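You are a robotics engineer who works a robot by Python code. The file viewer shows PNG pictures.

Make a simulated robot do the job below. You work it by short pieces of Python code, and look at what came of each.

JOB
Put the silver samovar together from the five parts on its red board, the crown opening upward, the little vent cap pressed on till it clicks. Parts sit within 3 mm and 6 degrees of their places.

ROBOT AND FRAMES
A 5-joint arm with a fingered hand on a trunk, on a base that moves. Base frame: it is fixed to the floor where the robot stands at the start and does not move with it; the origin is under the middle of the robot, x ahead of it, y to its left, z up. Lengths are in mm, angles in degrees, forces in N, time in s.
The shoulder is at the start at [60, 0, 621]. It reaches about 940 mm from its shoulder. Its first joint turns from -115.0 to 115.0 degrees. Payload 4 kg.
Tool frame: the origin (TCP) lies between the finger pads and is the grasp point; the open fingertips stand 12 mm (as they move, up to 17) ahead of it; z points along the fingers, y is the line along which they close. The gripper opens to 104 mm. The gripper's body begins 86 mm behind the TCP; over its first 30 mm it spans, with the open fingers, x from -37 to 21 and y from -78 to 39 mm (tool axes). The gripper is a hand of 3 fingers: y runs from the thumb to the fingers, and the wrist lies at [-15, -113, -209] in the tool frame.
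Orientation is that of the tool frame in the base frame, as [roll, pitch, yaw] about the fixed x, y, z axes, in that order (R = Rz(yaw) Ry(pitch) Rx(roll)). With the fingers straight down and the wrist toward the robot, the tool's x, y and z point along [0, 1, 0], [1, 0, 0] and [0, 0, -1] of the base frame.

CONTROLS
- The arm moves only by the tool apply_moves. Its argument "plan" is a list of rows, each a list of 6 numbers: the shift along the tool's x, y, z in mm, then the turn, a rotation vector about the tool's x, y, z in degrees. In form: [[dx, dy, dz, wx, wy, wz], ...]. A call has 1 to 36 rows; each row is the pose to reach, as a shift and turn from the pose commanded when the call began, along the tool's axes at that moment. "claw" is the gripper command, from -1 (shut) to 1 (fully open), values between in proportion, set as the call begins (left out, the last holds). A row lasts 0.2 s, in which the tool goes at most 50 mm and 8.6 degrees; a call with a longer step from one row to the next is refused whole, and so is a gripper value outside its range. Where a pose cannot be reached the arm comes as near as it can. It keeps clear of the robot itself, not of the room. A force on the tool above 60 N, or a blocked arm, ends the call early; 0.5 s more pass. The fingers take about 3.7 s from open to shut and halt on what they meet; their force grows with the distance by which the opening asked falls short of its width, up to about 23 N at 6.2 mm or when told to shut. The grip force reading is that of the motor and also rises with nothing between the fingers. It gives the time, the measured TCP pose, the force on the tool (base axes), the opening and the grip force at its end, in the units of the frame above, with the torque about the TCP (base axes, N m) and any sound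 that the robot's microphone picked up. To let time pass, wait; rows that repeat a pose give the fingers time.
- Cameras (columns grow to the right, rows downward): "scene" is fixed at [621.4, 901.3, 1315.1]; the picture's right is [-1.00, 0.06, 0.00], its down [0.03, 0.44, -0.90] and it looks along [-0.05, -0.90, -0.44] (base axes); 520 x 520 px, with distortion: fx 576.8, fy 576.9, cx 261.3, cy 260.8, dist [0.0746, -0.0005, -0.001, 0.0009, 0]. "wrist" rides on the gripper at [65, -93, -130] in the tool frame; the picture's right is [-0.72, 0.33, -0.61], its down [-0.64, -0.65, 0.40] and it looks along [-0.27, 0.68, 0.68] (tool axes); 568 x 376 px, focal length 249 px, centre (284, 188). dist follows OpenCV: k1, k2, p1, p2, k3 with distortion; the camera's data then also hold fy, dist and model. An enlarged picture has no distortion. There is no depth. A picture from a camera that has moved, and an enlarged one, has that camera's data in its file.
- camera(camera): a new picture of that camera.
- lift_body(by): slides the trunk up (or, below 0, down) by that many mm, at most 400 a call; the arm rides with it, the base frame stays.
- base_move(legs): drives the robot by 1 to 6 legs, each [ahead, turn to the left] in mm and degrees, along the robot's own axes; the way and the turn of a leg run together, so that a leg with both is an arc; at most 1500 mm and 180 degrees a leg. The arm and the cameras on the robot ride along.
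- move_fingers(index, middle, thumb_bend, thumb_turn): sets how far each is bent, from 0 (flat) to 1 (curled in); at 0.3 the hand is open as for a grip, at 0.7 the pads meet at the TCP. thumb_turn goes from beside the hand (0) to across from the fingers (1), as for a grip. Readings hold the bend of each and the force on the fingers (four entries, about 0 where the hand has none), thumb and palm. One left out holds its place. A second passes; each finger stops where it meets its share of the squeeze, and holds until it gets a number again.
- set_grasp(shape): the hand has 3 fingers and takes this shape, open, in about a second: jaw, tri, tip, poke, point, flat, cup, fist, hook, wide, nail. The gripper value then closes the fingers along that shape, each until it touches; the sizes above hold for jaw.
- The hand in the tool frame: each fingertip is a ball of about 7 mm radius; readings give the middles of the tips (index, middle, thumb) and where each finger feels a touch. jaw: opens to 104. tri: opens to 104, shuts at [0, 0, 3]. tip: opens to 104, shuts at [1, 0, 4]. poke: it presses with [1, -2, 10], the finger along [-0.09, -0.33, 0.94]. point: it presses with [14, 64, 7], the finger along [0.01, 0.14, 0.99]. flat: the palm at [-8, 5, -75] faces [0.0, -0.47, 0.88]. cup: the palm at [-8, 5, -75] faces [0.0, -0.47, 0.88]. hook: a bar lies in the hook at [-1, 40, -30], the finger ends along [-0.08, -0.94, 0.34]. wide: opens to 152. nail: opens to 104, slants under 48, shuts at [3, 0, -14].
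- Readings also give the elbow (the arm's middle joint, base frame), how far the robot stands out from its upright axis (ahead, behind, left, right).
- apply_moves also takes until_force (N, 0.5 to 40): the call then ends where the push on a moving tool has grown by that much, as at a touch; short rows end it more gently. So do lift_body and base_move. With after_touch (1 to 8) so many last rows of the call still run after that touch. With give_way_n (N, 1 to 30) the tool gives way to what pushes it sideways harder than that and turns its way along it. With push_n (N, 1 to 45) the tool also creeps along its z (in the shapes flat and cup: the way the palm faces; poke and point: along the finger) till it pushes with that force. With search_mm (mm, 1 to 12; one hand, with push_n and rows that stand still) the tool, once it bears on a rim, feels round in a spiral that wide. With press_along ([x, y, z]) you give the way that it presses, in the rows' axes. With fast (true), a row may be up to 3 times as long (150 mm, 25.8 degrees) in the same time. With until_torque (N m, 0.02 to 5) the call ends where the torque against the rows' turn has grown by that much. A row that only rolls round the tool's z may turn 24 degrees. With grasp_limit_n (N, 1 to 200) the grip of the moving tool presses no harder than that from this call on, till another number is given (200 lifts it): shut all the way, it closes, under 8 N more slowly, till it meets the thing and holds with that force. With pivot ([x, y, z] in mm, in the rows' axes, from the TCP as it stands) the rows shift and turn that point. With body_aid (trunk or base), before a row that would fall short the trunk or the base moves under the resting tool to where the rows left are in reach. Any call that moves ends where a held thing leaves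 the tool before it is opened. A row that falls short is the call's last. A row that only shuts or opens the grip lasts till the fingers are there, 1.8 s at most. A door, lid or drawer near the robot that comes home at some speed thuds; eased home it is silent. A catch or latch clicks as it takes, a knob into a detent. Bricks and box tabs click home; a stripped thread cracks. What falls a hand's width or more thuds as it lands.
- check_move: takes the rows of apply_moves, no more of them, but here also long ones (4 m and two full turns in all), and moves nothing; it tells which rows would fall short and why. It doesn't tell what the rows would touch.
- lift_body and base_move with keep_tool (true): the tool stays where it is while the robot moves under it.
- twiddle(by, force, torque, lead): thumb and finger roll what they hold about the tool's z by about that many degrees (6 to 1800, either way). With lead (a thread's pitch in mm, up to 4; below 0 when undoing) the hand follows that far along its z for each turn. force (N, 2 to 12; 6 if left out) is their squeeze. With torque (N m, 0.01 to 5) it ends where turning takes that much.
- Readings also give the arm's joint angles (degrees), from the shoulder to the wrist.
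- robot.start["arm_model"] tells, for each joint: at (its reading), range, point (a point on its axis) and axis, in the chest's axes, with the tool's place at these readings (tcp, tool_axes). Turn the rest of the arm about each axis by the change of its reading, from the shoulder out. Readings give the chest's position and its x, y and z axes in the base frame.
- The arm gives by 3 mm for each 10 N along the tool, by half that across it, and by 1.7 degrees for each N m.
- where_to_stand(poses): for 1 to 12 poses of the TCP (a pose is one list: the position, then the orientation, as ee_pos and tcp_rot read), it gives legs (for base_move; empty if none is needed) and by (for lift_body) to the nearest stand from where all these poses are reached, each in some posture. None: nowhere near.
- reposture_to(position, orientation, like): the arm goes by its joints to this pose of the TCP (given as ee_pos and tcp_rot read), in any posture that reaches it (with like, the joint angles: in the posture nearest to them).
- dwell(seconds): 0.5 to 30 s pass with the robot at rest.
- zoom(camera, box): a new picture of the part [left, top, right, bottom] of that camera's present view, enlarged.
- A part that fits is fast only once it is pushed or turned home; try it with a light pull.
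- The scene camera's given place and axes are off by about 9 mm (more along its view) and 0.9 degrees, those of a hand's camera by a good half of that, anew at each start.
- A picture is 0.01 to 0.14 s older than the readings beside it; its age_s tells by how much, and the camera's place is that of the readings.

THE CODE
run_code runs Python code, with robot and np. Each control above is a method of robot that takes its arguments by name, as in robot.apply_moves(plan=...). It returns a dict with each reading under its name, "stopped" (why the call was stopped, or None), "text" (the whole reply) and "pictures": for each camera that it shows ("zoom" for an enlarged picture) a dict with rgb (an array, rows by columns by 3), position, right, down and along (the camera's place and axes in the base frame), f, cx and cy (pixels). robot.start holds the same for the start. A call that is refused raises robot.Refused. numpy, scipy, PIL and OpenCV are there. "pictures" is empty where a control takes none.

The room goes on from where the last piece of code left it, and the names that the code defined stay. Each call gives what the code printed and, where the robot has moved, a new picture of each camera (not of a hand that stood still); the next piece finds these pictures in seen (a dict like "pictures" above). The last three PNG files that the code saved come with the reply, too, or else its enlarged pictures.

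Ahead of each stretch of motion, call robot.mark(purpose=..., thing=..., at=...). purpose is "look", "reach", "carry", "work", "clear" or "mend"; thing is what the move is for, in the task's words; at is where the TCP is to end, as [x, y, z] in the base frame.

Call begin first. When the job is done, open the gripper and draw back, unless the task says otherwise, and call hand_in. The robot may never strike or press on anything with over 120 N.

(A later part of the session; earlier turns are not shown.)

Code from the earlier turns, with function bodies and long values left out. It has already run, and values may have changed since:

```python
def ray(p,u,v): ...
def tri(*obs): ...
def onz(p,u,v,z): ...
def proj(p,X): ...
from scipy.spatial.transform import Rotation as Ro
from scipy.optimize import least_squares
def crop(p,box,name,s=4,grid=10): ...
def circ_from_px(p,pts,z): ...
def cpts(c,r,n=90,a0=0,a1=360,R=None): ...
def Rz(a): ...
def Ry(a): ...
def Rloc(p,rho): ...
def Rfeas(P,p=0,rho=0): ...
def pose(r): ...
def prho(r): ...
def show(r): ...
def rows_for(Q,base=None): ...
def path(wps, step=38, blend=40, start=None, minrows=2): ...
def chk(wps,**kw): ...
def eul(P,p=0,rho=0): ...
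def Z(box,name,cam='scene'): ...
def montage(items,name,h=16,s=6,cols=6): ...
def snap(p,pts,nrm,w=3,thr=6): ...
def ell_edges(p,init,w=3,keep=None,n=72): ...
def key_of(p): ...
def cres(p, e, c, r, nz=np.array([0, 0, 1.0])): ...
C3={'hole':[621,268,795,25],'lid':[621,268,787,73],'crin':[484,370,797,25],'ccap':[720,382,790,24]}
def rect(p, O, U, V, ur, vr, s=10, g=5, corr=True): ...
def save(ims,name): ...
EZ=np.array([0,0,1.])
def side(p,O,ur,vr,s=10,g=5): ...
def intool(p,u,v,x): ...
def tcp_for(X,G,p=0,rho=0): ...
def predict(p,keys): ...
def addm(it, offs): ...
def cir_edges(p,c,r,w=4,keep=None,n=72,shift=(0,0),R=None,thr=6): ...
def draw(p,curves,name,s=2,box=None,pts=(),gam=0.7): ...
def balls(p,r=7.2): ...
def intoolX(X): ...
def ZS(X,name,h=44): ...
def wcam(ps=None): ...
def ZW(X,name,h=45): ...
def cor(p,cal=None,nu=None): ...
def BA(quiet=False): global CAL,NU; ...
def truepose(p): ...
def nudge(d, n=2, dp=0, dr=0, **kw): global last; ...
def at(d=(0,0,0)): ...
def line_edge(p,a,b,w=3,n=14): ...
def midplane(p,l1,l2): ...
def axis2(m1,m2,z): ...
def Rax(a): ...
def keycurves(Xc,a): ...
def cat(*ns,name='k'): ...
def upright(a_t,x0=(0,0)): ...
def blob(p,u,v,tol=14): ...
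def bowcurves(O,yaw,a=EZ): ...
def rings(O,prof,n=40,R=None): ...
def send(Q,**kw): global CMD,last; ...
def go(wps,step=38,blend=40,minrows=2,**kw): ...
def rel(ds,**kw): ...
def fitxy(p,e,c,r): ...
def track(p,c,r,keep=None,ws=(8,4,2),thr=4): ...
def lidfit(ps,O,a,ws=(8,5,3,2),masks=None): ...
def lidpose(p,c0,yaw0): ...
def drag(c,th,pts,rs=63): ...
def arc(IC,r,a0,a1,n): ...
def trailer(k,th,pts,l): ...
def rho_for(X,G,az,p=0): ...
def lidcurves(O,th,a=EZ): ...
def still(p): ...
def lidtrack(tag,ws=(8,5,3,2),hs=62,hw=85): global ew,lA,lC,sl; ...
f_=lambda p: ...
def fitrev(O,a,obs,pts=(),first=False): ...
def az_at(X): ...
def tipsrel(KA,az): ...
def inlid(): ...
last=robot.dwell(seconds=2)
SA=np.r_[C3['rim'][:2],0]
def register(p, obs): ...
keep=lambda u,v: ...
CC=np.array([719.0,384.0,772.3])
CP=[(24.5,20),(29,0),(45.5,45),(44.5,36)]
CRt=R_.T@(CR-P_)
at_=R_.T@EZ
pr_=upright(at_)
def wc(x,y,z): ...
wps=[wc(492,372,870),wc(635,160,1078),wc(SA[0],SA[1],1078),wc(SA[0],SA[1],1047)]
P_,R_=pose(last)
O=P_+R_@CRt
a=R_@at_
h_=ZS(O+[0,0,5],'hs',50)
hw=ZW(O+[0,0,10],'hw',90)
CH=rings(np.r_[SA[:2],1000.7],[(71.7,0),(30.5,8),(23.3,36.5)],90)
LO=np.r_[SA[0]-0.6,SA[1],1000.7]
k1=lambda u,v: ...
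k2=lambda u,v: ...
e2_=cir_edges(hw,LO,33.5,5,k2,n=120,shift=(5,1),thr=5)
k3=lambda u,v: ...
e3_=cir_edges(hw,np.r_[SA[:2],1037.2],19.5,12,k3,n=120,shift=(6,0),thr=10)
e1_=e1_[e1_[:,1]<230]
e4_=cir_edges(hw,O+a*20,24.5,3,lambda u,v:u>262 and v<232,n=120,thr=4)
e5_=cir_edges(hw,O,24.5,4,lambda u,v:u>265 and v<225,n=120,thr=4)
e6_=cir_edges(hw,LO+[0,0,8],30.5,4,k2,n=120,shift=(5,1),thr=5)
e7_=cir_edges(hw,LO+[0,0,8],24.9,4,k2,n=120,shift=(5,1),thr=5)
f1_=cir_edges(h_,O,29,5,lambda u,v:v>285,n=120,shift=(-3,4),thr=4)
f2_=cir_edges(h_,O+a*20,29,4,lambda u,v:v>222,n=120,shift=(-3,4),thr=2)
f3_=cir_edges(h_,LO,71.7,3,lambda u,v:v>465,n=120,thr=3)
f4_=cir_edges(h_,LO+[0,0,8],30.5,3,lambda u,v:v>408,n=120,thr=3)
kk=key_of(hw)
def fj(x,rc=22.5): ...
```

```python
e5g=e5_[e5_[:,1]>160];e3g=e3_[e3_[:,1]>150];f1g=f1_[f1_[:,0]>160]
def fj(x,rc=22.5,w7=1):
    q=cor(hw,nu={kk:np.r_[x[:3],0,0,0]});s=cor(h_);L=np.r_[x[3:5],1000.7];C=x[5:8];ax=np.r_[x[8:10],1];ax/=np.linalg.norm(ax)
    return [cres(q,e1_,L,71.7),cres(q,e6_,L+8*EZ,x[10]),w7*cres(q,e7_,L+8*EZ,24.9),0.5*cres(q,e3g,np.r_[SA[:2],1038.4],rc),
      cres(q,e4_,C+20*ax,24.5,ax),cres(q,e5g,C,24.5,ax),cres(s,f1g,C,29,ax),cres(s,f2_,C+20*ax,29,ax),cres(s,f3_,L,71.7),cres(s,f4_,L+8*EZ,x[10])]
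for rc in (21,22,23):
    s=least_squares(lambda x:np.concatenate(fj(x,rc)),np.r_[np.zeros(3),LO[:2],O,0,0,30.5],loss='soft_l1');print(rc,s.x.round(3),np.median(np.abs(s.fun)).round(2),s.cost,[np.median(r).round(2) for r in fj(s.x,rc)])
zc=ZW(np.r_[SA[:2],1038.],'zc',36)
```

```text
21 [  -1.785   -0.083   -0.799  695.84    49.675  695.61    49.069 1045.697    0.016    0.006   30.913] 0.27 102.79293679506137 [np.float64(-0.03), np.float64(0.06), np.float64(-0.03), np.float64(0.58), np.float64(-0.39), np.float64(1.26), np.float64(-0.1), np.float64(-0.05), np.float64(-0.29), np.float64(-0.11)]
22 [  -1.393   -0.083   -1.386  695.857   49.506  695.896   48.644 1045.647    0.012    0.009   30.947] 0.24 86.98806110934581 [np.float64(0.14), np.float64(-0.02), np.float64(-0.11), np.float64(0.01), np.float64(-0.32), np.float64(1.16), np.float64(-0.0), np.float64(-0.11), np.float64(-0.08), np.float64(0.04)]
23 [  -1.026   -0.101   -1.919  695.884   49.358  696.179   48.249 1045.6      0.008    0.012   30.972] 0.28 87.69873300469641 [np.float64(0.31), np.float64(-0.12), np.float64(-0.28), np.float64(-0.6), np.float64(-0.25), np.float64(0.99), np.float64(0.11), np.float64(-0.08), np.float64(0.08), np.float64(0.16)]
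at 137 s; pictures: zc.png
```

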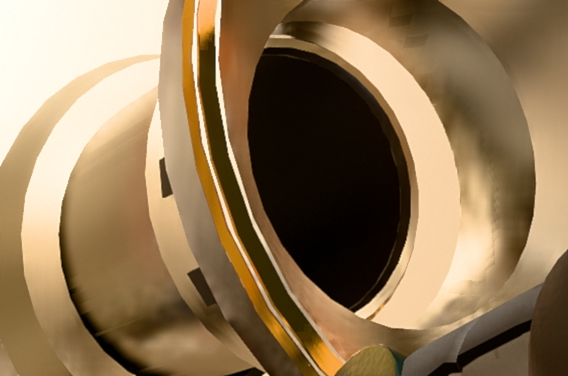

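```python
robot.mark(purpose='carry',thing='crown',at=at((0.4,1.4,-37)))
rel([(0.4,1.4,-2)]+[(0.4,1.4,-z) for z in (4.5,7,9.5,12.5,16.5,21,25.5,29.5,32.5,34.5,36,37,38,39)],until_force=3)
P_,R_=pose(last);O=P_+R_@CRt;a=R_@at_
h_=ZS(O+[0,0,15],'hs',50);hw=ZW(O+[0,0,10],'hw',90)
CT=np.r_[SA[:2],1008.7]
draw(h_,rings(CT,CP,90),'hs',2);draw(hw,rings(CT,CP,90),'hw',2)
print(O,a)
```

```text
{'stopped': None, 't': 140.1, 'ee_pos': [696.1, 53.7, 1048.4], 'tcp_rot': [178.2, 0.1, 93.6], 'force': [0.1, 0.3, 1.2], 'wrist_torque': [-0.03, -0.07, 0.02], 'opening': 81.1, 'grasp_force': 13.9, 'bend': [0.37, 0.37, 0.41, 0.98], 'finger forces': [9.6, 5.2, 0.1, 0.0, 13.6, 0.0], 'fingertips': [[4.9, 50.0, 4.2], [-9.9, 49.3, 4.4], [0.9, -47.6, 4.1]], 'joint angles': [-3.4, 22.9, 0.0, 83.0, 0.0, 35.3, -0.2], 'chest position': [0.7, 0.6, 1019.3]}
['touch: [[4.5, 46.4, -4.6], [-10.0, 45.1, 3.2], [0.0, -44.6, -3.4]]', "joints allow a turn about the tool's z of: [0.0, 0.0]"]
miss [-0.5  0.3 -0.8 -0.1 -0.1]
[ 696.10347511   51.62806349 1007.10354656] [-0.00010959  0.00174188  0.99999848]
at 140 s; pictures: scene, wrist, hs.png, hw.png
```

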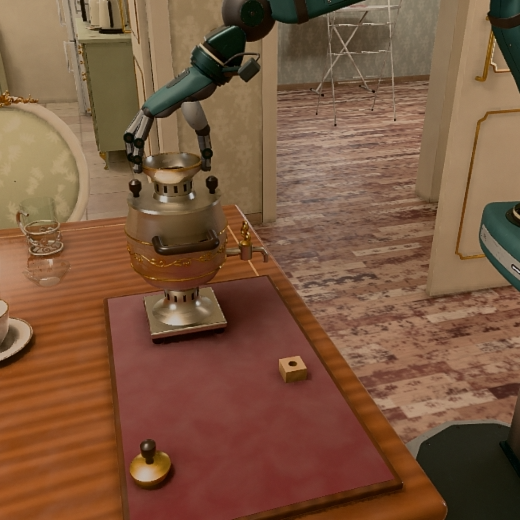

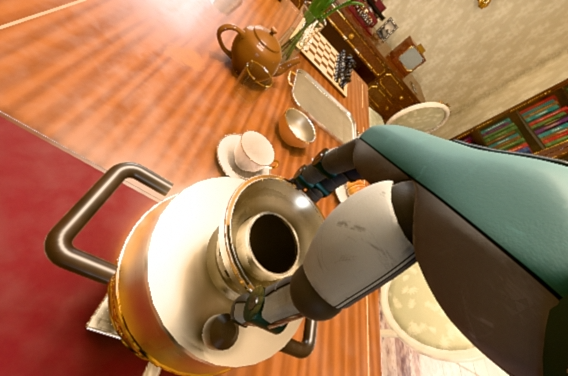

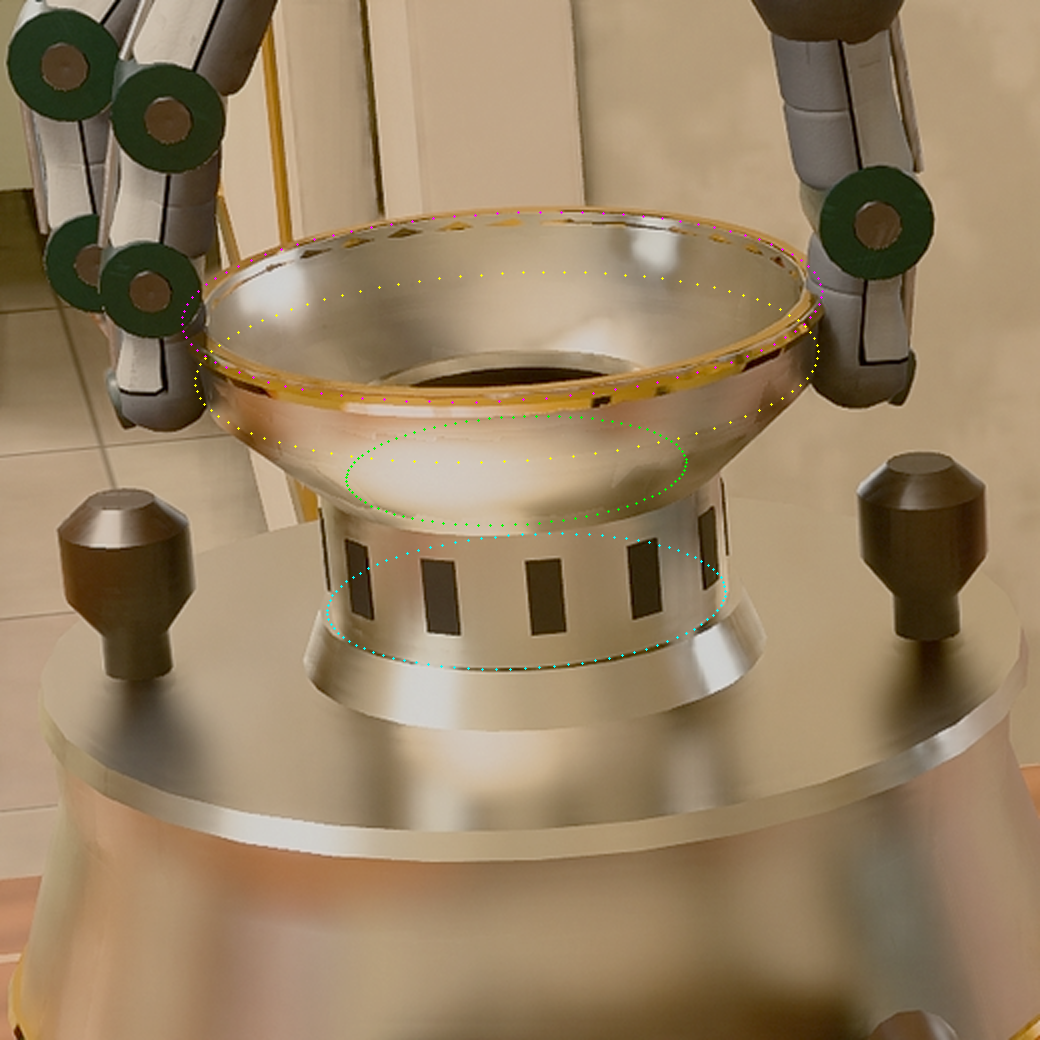

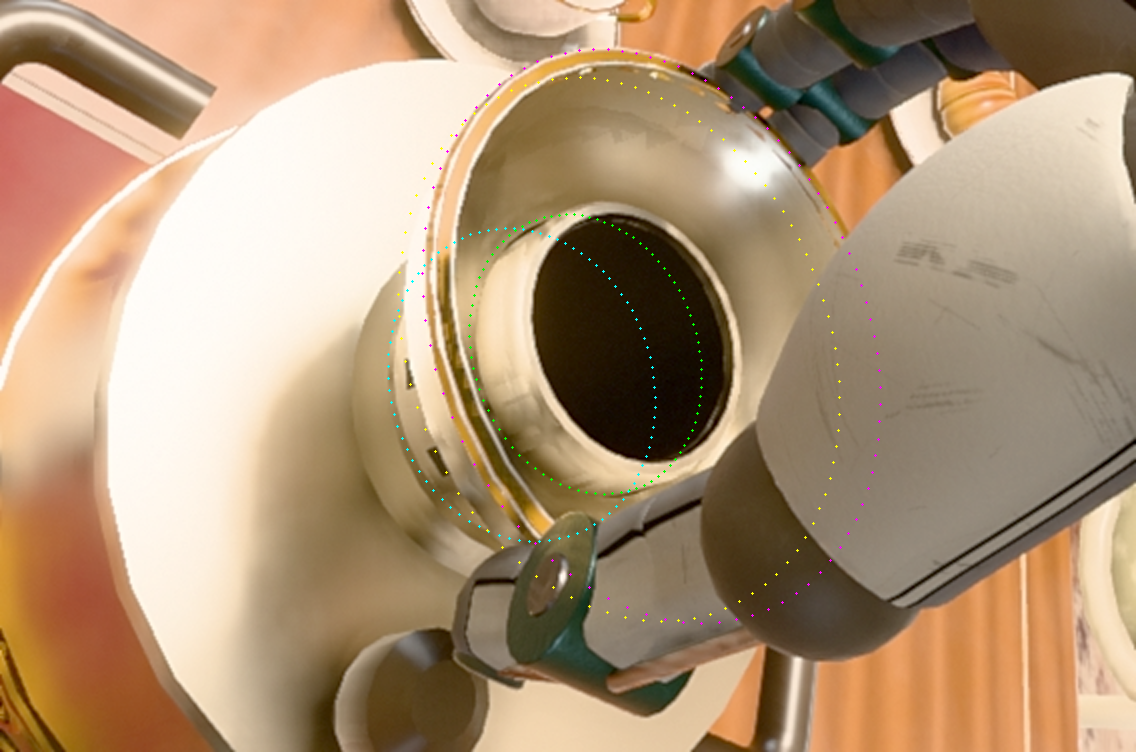

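```python
robot.mark(purpose='clear',thing='crown',at=at((0,0,32)))
rel([(0,0,0.3),(0.5,0,0.6),(0.8,0,1.5),(0.8,0,5),(0.8,0,12),(0.8,0,22),(0.8,2,32)],claw=0.98,grasp_limit_n=11)
s_=ZS(CT+[0,0,15],'s_',50);draw(s_,rings(CT,CP,90),'s_',2)
if max(last['finger forces'])<1 and last['opening']>92:
    GC=np.array([-1.5,0.8,3.5]);KC=CC+[0,0,38]
    wg=tcp_for(KC,GC,0,0)
    robot.mark(purpose='reach',thing='chimney cap',at=[float(x) for x in wg[:3]])
    wps=[[704,170,1085,-1,0],wg+[0,0,90,0,0],wg+[0,0,24,0,0]]
    chk(wps);go(wps,step=38,blend=70,claw=-0.4)
    h_=ZS(KC+[0,0,5],'hs',44);hw=ZW(KC,'hw',70)
    KP=[(23.7,13.1),(18.5,0),(9,44.7),(9,32.7)]
    draw(h_,rings(CC,KP,60)+balls(h_),'hs',2);draw(hw,rings(CC,KP,60)+balls(hw),'hw',2)
    print(intoolX(KC))
```

```text
{'stopped': None, 't': 143.3, 'ee_pos': [697.5, 53.6, 1081.1], 'tcp_rot': [178.5, 0.1, 93.6], 'force': [0.2, 0.0, 0.5], 'wrist_torque': [-0.03, 0.01, 0.0], 'opening': 94.3, 'grasp_force': 0.0, 'bend': [0.32, 0.31, 0.35, 0.97], 'finger forces': [0.1, 0.1, 0.0, 0.1, 0.0, 0.0], 'fingertips': [[6.1, 58.5, 1.3], [-10.9, 58.1, 3.9], [1.7, -59.0, 0.7]], 'joint angles': [-3.5, 22.6, 0.0, 78.4, 0.0, 40.4, -0.1], 'chest position': [0.8, 0.6, 1019.3]}
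["joints allow a turn about the tool's z of: [0.0, 0.0]"]
miss [ 0.2 -1.9  0.1  0.3 -0.1]
15 every row is in reach
{'stopped': None, 't': 147.4, 'ee_pos': [717.9, 385.7, 839.6], 'tcp_rot': [179.9, 0.0, 119.2], 'force': [0.9, -0.4, -0.4], 'wrist_torque': [0.0, -0.01, 0.04], 'opening': 32.5, 'grasp_force': 0.0, 'bend': [0.58, 0.58, 0.57, 1.0], 'finger forces': [0.0, 0.0, 0.0, 0.1, 0.0, 0.0], 'fingertips': [[7.2, 21.9, 4.4], [-11.4, 23.0, 4.4], [-0.1, -24.1, 3.6]], 'joint angles': [-29.2, 59.1, 0.0, 55.3, 0.0, 28.4, 0.1], 'chest position': [0.7, 0.6, 1019.3]}
["joints allow a turn about the tool's z of: [0.0, 0.0]"]
miss [ 0.3  0.8  1.8 -0.1  0. ]
[-2.   0.1 29.3]
at 147 s; pictures: scene, wrist, s_.png, hs.png, hw.png
```

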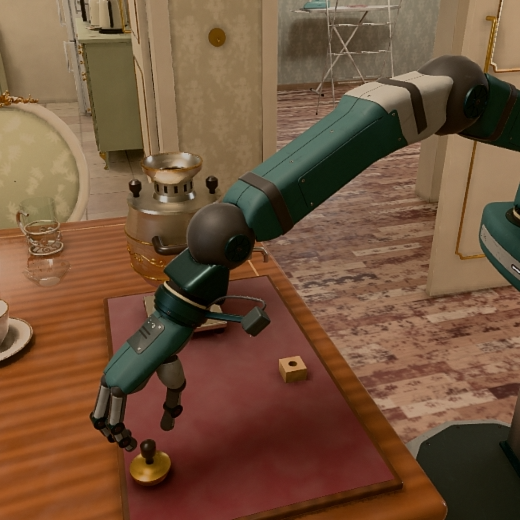

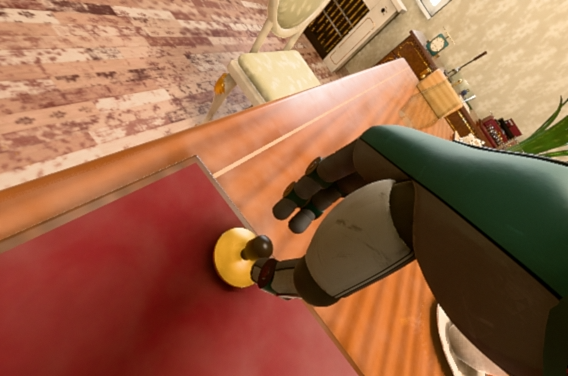

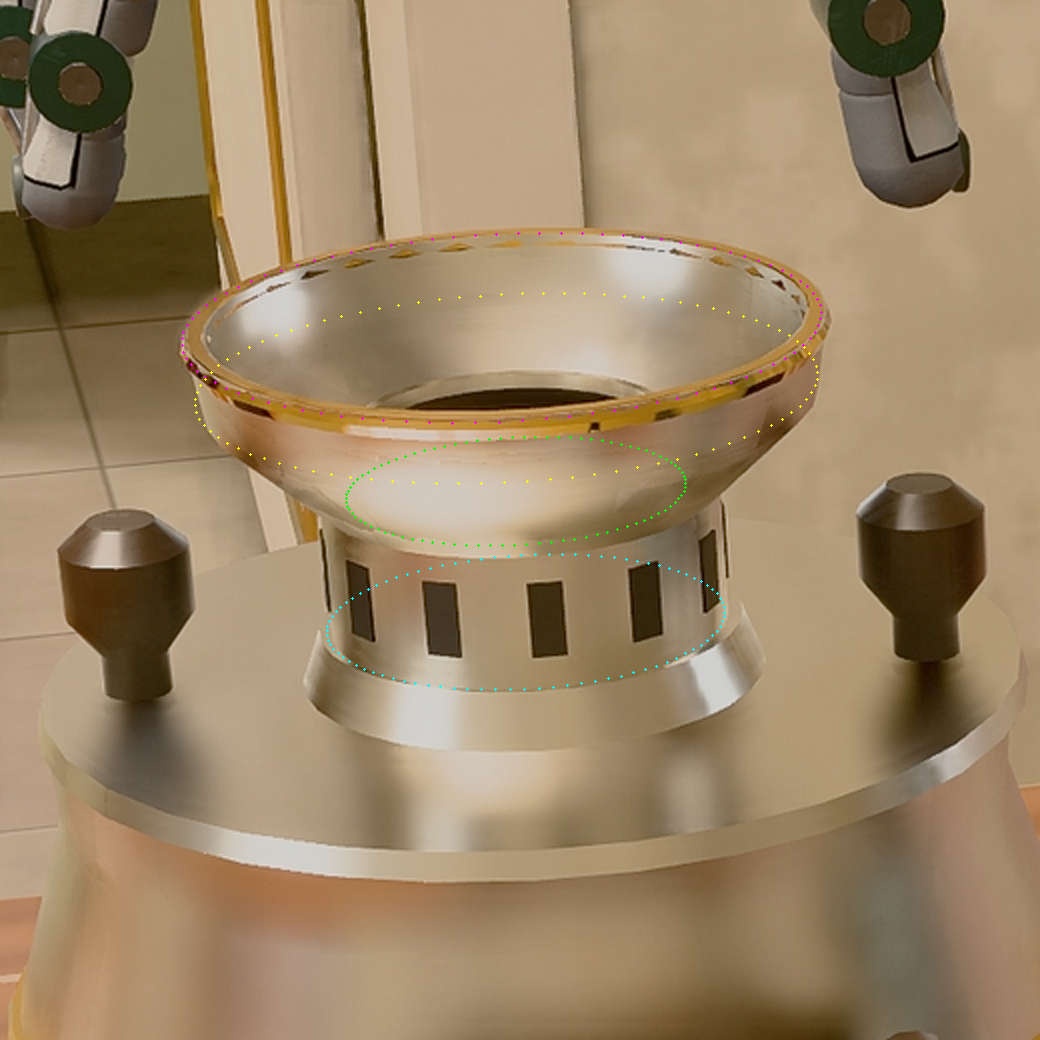

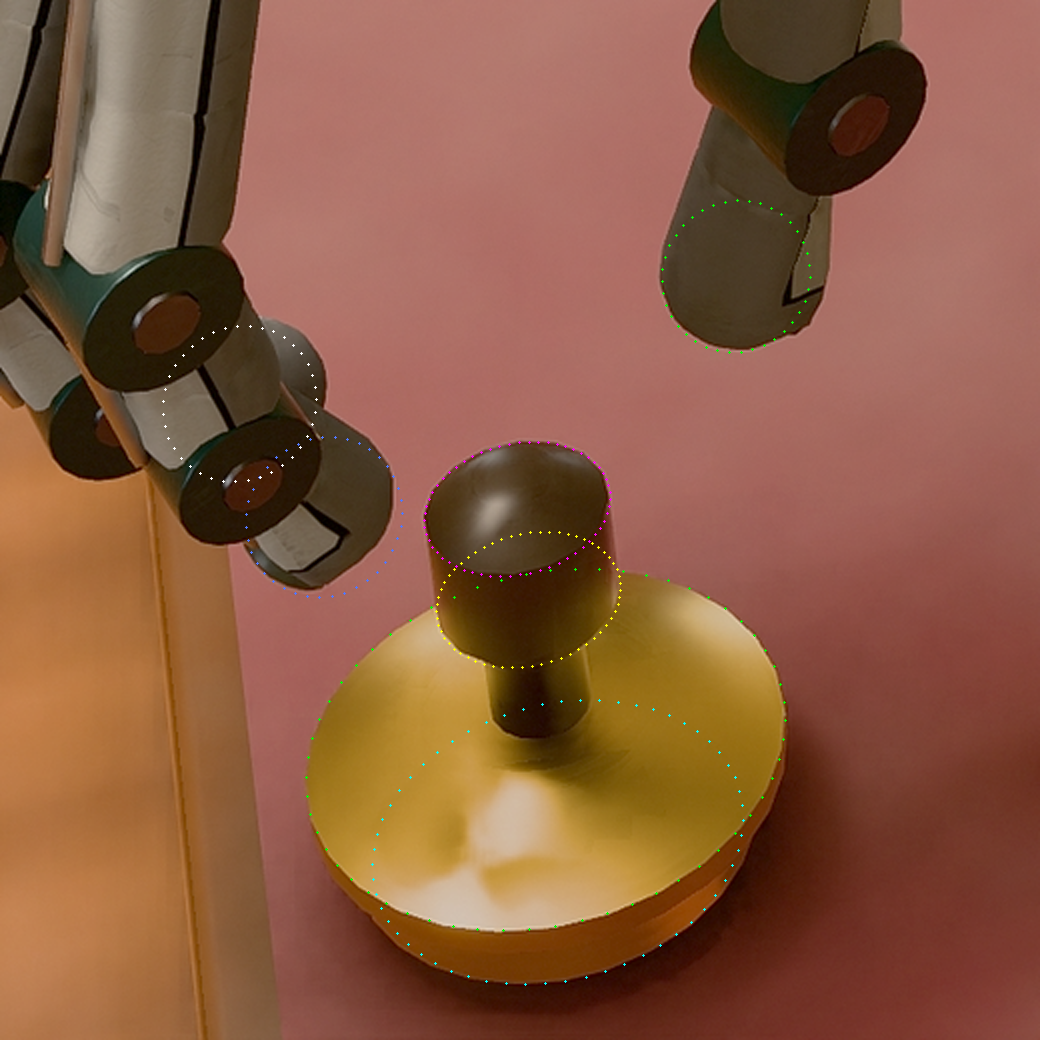

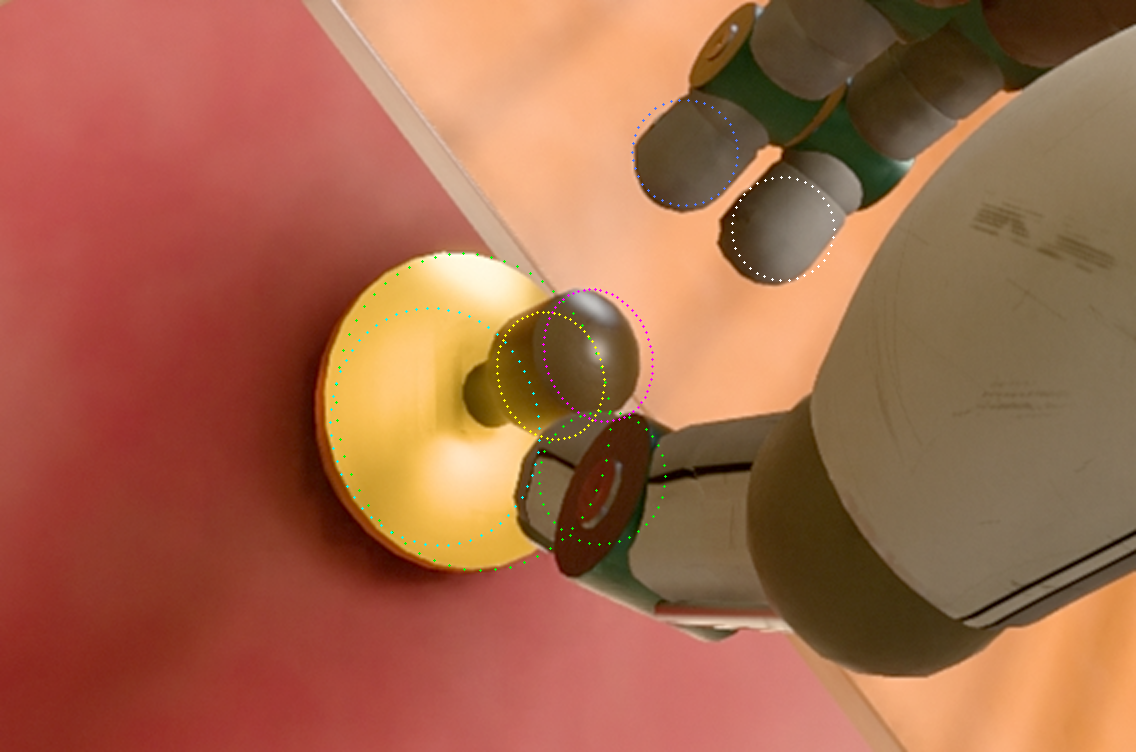

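```python
wg=tcp_for(KC,np.array([-2.0,0.8,3.8]),0,0)
robot.mark(purpose='reach',thing='chimney cap',at=[float(x) for x in wg[:3]])
go([wg],step=12)
h_=ZS(KC+[0,0,0],'hs',44);hw=ZW(KC,'hw',70)
draw(h_,rings(CC,KP,60)+balls(h_),'hs',2);draw(hw,rings(CC,KP,60)+balls(hw),'hw',2)
print(intoolX(KC))
```

```text
{'stopped': None, 't': 148.3, 'ee_pos': [718.7, 385.0, 814.6], 'tcp_rot': [180.0, 0.0, 119.2], 'force': [0.0, -0.5, -0.8], 'wrist_torque': [-0.01, -0.04, 0.03], 'opening': 32.5, 'grasp_force': 0.1, 'bend': [0.58, 0.58, 0.57, 1.0], 'finger forces': [0.0, 0.1, 0.0, 0.0, 0.1, 0.0], 'fingertips': [[7.2, 21.9, 4.4], [-11.4, 23.0, 4.4], [-0.1, -24.1, 3.6]], 'joint angles': [-29.2, 61.1, 0.0, 55.6, 0.0, 26.2, 0.1], 'chest position': [0.8, 0.7, 1019.3]}
["joints allow a turn about the tool's z of: [0.0, 0.0]"]
miss [ 1.4 -0.4  0.5 -0.  -0. ]
[-1.  -0.2  4.3]
at 148 s; pictures: scene, wrist, hs.png, hw.png
```

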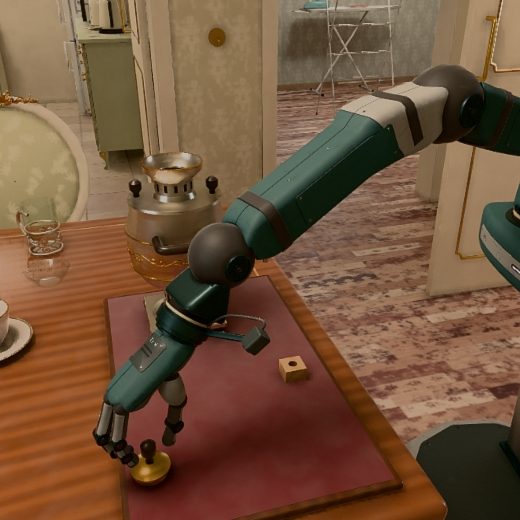

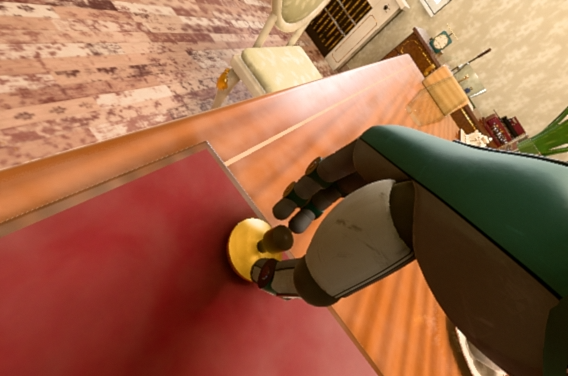

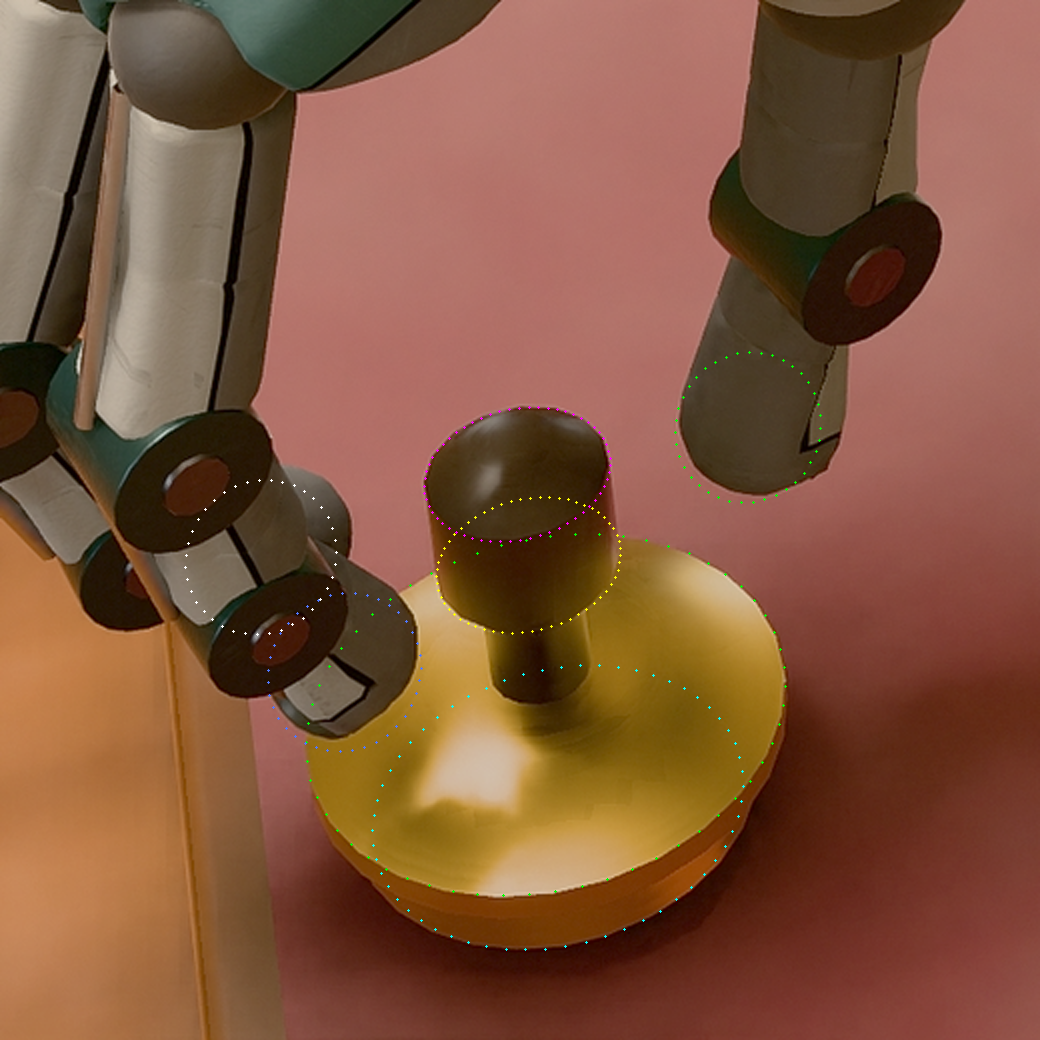

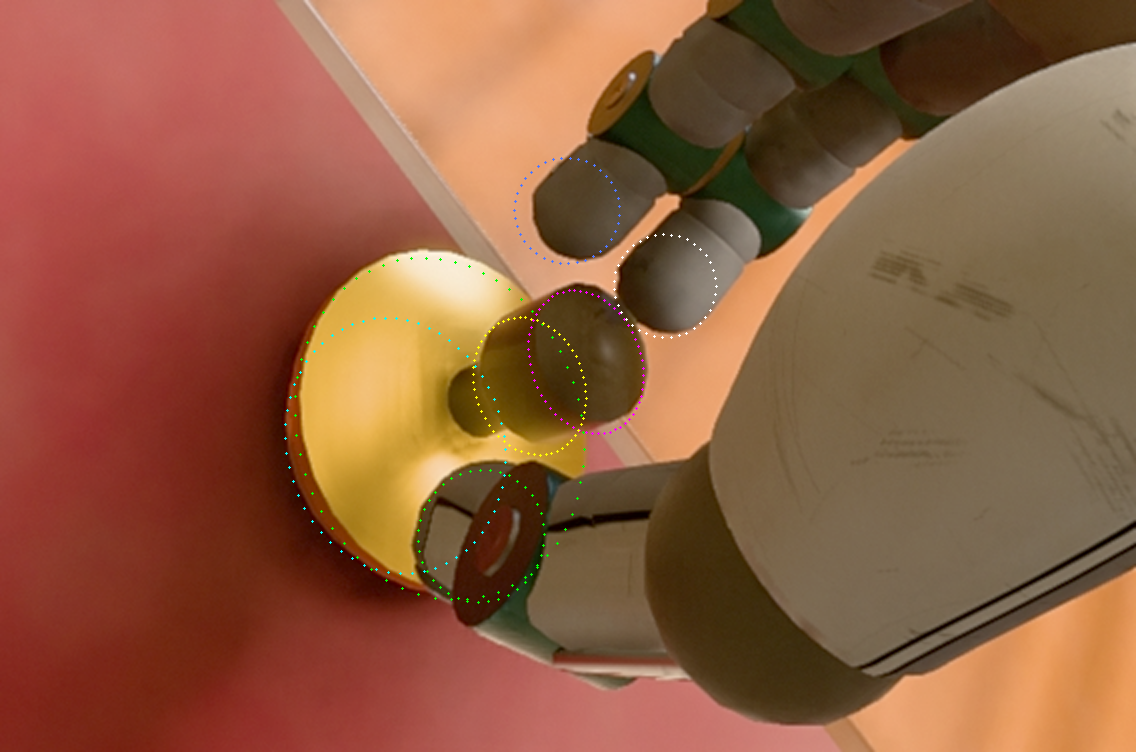

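```python
WP=[v for k,v in globals().items() if isinstance(v,dict) and v.get('cam')=='wrist' and 'pose' in v]
mp=np.array([p['pose'][1].T@(p['position']-p['pose'][0]) for p in WP])
mr=Ro.from_matrix([p['pose'][1].T@np.stack([p['right'],p['down'],p['along']],1) for p in WP])
print(len(WP),np.median(mp,0),mp.std(0),np.degrees((mr.mean().inv()*mr).as_rotvec()).std(0))
MP=np.median(mp,0);MR=mr.mean().as_matrix()
def fixw(p):
    q=dict(p);P,R=p['pose'];A=R@MR;q.update(position=P+R@MP,right=A[:,0],down=A[:,1],along=A[:,2]);return q
hq=fixw(hw)
c,e=track(hq,CC+[0,0,13.1],23.7,keep=lambda u,v:(u<200)or(v<150 and u<262),ws=(4,2))
print(c,intoolX(c+[0,0,38-13.1]))
draw(hq,rings(c-[0,0,13.1],KP,60)+balls(hq),'hw',2,pts=e)
```

```text
41 [  65.804372    -94.01985908 -130.51763772] [1.02419433 0.92280693 1.03329458] [0.05816745 0.08190909 0.0744217 ]
[718.96228138 383.83548388 785.4       ] [-1.1 -0.3  4.3]
at 148 s; pictures: hw.png
```

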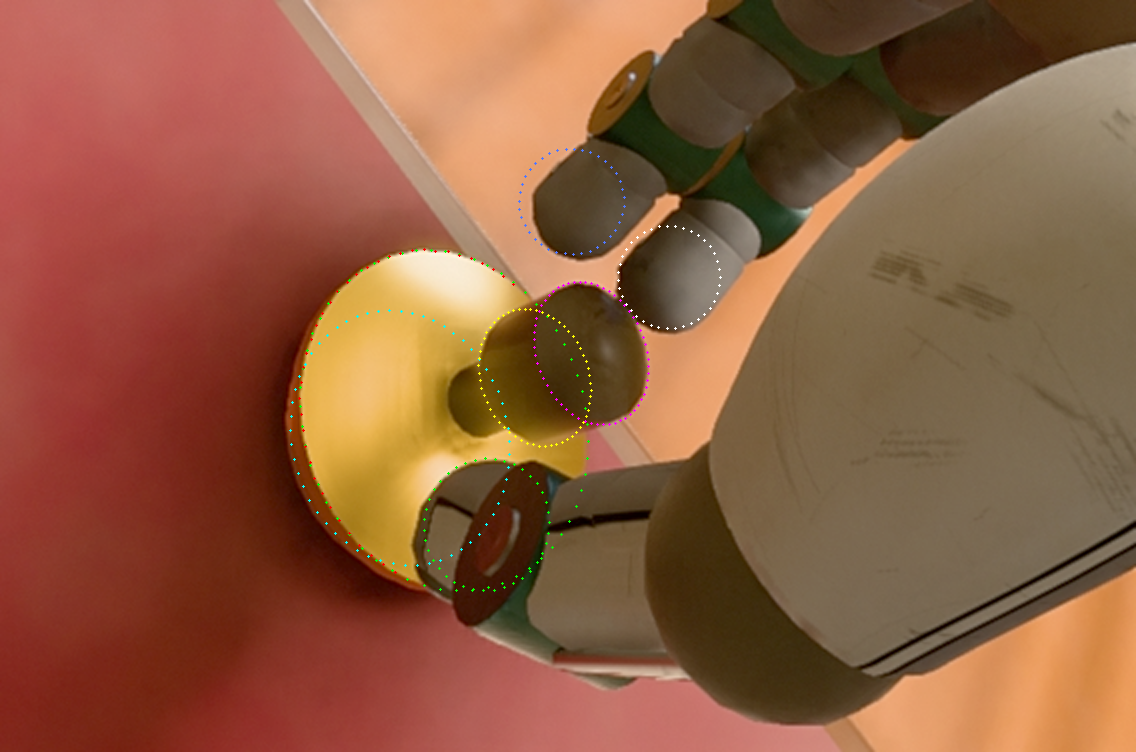

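```python
robot.mark(purpose='reach',thing='chimney cap',at=at())
rel([(-0.6,-0.3,-0.3)]*2,claw=-1,grasp_limit_n=10)
P_,R_=pose(last);CCt=R_.T@(CC-P_);ac_=R_.T@EZ
ff=last['finger forces']
if last['opening']>9 and ff[0]>1.5 and ff[1]>0.8 and ff[4]>5:
    robot.mark(purpose='carry',thing='chimney cap',at=[696.6,52.0,1071.0])
    rel([(0,0,2),(0,0,6),(0,0,12),(0,0,19),(0,0,25)])
P_,R_=pose(last);O=P_+R_@CCt;a=R_@ac_
h_=ZS(O+[0,0,30],'hs',44);hw=fixw(ZW(O+[0,0,30],'hw',60))
draw(h_,rings(O,KP,60,Rax(a)),'hs',2);draw(hw,rings(O,KP,60,Rax(a)),'hw',2)
print(O,a)
```

```text
{'stopped': None, 't': 150.0, 'ee_pos': [716.9, 385.2, 814.4], 'tcp_rot': [179.9, 0.0, 119.2], 'force': [0.3, -0.1, 0.6], 'wrist_torque': [0.0, 0.02, -0.02], 'opening': 12.1, 'grasp_force': 7.4, 'bend': [0.67, 0.67, 0.65, 1.0], 'finger forces': [3.3, 2.7, 0.0, 0.0, 5.6, 0.0], 'fingertips': [[5.5, 12.0, 3.3], [-11.0, 11.6, 3.7], [0.9, -13.5, 2.9]], 'joint angles': [-29.3, 60.9, 0.0, 56.0, 0.0, 25.9, 0.2], 'chest position': [0.8, 0.7, 1019.3]}
['touch: [[4.5, 6.5, 4.1], [-9.0, 5.6, 4.1], [-1.3, -9.5, 3.1]]', "joints allow a turn about the tool's z of: [0.0, 0.0]"]
miss [-0.2  0.3  0.4 -0.1  0.1]
{'stopped': None, 't': 151.3, 'ee_pos': [718.2, 387.0, 840.1], 'tcp_rot': [179.9, 0.0, 119.3], 'force': [-0.6, -1.2, -0.9], 'wrist_torque': [0.01, 0.01, 0.05], 'opening': 10.8, 'grasp_force': 6.7, 'bend': [0.67, 0.67, 0.65, 1.0], 'finger forces': [3.0, 2.9, 0.0, 0.0, 5.4, 0.0], 'fingertips': [[5.5, 12.0, 3.3], [-11.0, 11.6, 3.7], [0.4, -14.3, 2.9]], 'joint angles': [-29.3, 58.9, 0.0, 55.6, 0.0, 28.3, 0.2], 'chest position': [0.8, 0.7, 1019.3]}
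['touch: [[4.3, 6.8, 4.0], [-8.0, 6.8, 3.9], [-2.3, -8.5, 3.0]]', "joints allow a turn about the tool's z of: [0.0, 0.0]"]
miss [ 1.1  2.   1.  -0.1  0. ]
[720.3020912  385.80366702 798.        ] [ 0. -0.  1.]
at 151 s; pictures: scene, wrist, hs.png, hw.png
```

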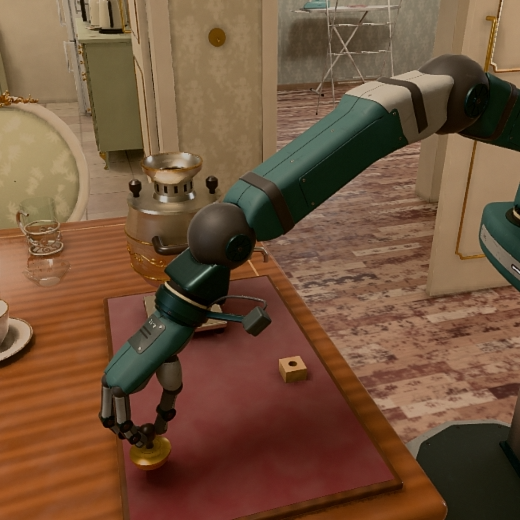

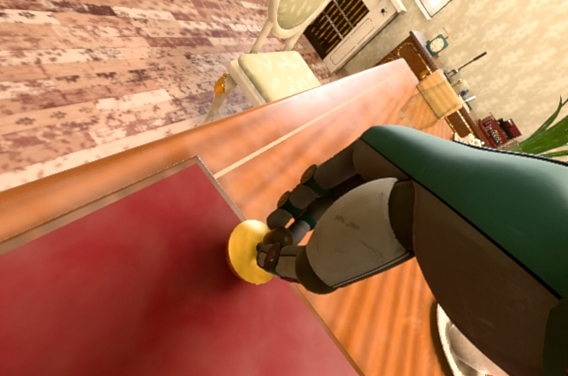

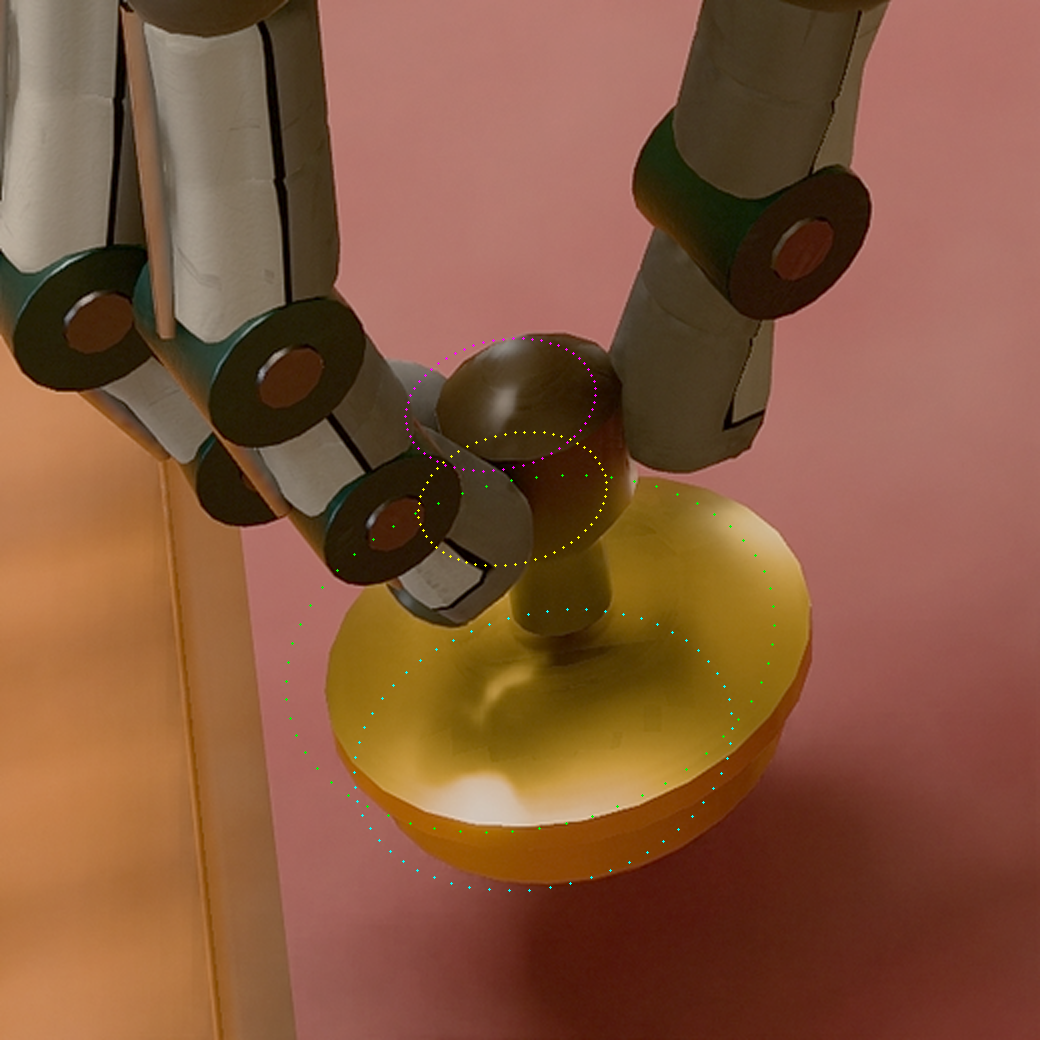

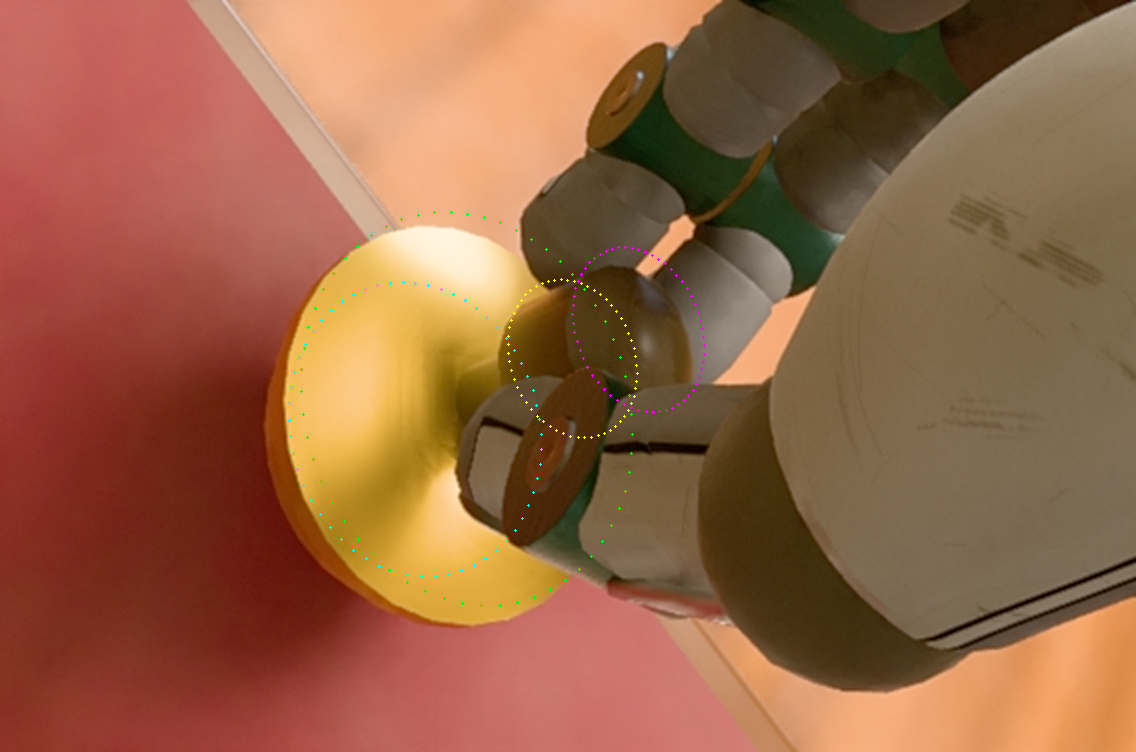

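```python
O1=O+[-3.7,-0.3,0];a1=np.array([0.025,0,1.]);a1/=np.linalg.norm(a1)
def capobs(hs,hw,O,a,w):
    Ra=Rax(a);obs=[]
    if hs is not None:
        c=proj(cor(hs),O+a*13.1)
        obs+=[(hs,cir_edges(hs,O+a*13.1,23.7,w,lambda u,v:v>c[1]-20 or u>c[0]+45,n=72,R=Ra,thr=3),23.7,13.1)]
        c=proj(cor(hs),O+a*44.7)
        obs+=[(hs,cir_edges(hs,O+a*44.7,8.9,w,lambda u,v:v<c[1]-15 and u<c[0]+35,n=48,R=Ra,thr=3),8.9,44.7)]
        c=proj(cor(hs),O)
        obs+=[(hs,cir_edges(hs,O,18.5,w,lambda u,v:v>c[1]+35,n=72,R=Ra,thr=2),18.5,0)]
    c=proj(cor(hw),O+a*13.1)
    obs+=[(hw,cir_edges(hw,O+a*13.1,23.7,w,lambda u,v:u<c[0]+30,n=72,R=Ra,thr=4),23.7,13.1)]
    c=proj(cor(hw),O+a*44.7)
    obs+=[(hw,cir_edges(hw,O+a*44.7,8.9,w,lambda u,v:u>c[0]-10 and v<c[1]+10,n=48,R=Ra,thr=3),8.9,44.7)]
    return obs
for w in (6,4,2.5):
    obs=capobs(h_,hw,O1,a1,w);O1,a1,res=fitrev(O1,a1,obs,first=True);print(O1,a1,res)
draw(h_,rings(O1,KP,60,Rax(a1)),'hs',2,pts=np.vstack([o[1] for o in obs[:3]]));draw(hw,rings(O1,KP,60,Rax(a1)),'hw',2,pts=np.vstack([o[1] for o in obs[3:]]))
CCt=R_.T@(O1-P_);ac_=R_.T@a1;print(CCt,ac_,upright(ac_))
```

```text
[716.68519821 385.28612913 797.91453208] [ 0.02348866 -0.00834316  0.99968929] 0.6826016816530467
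[716.575424   385.31664229 797.90476066] [ 0.02664332 -0.00924889  0.99960222] 0.6398476799113647
[716.57901798 385.32050421 797.94941886] [ 0.02574612 -0.00880182  0.99962976] 0.6158931935278497
[-0.67135652 -2.30908757 42.14661521] [-0.02027549  0.0198896  -0.99959657] [-1.1548916  -1.88034717]
at 151 s; pictures: hs.png, hw.png
```

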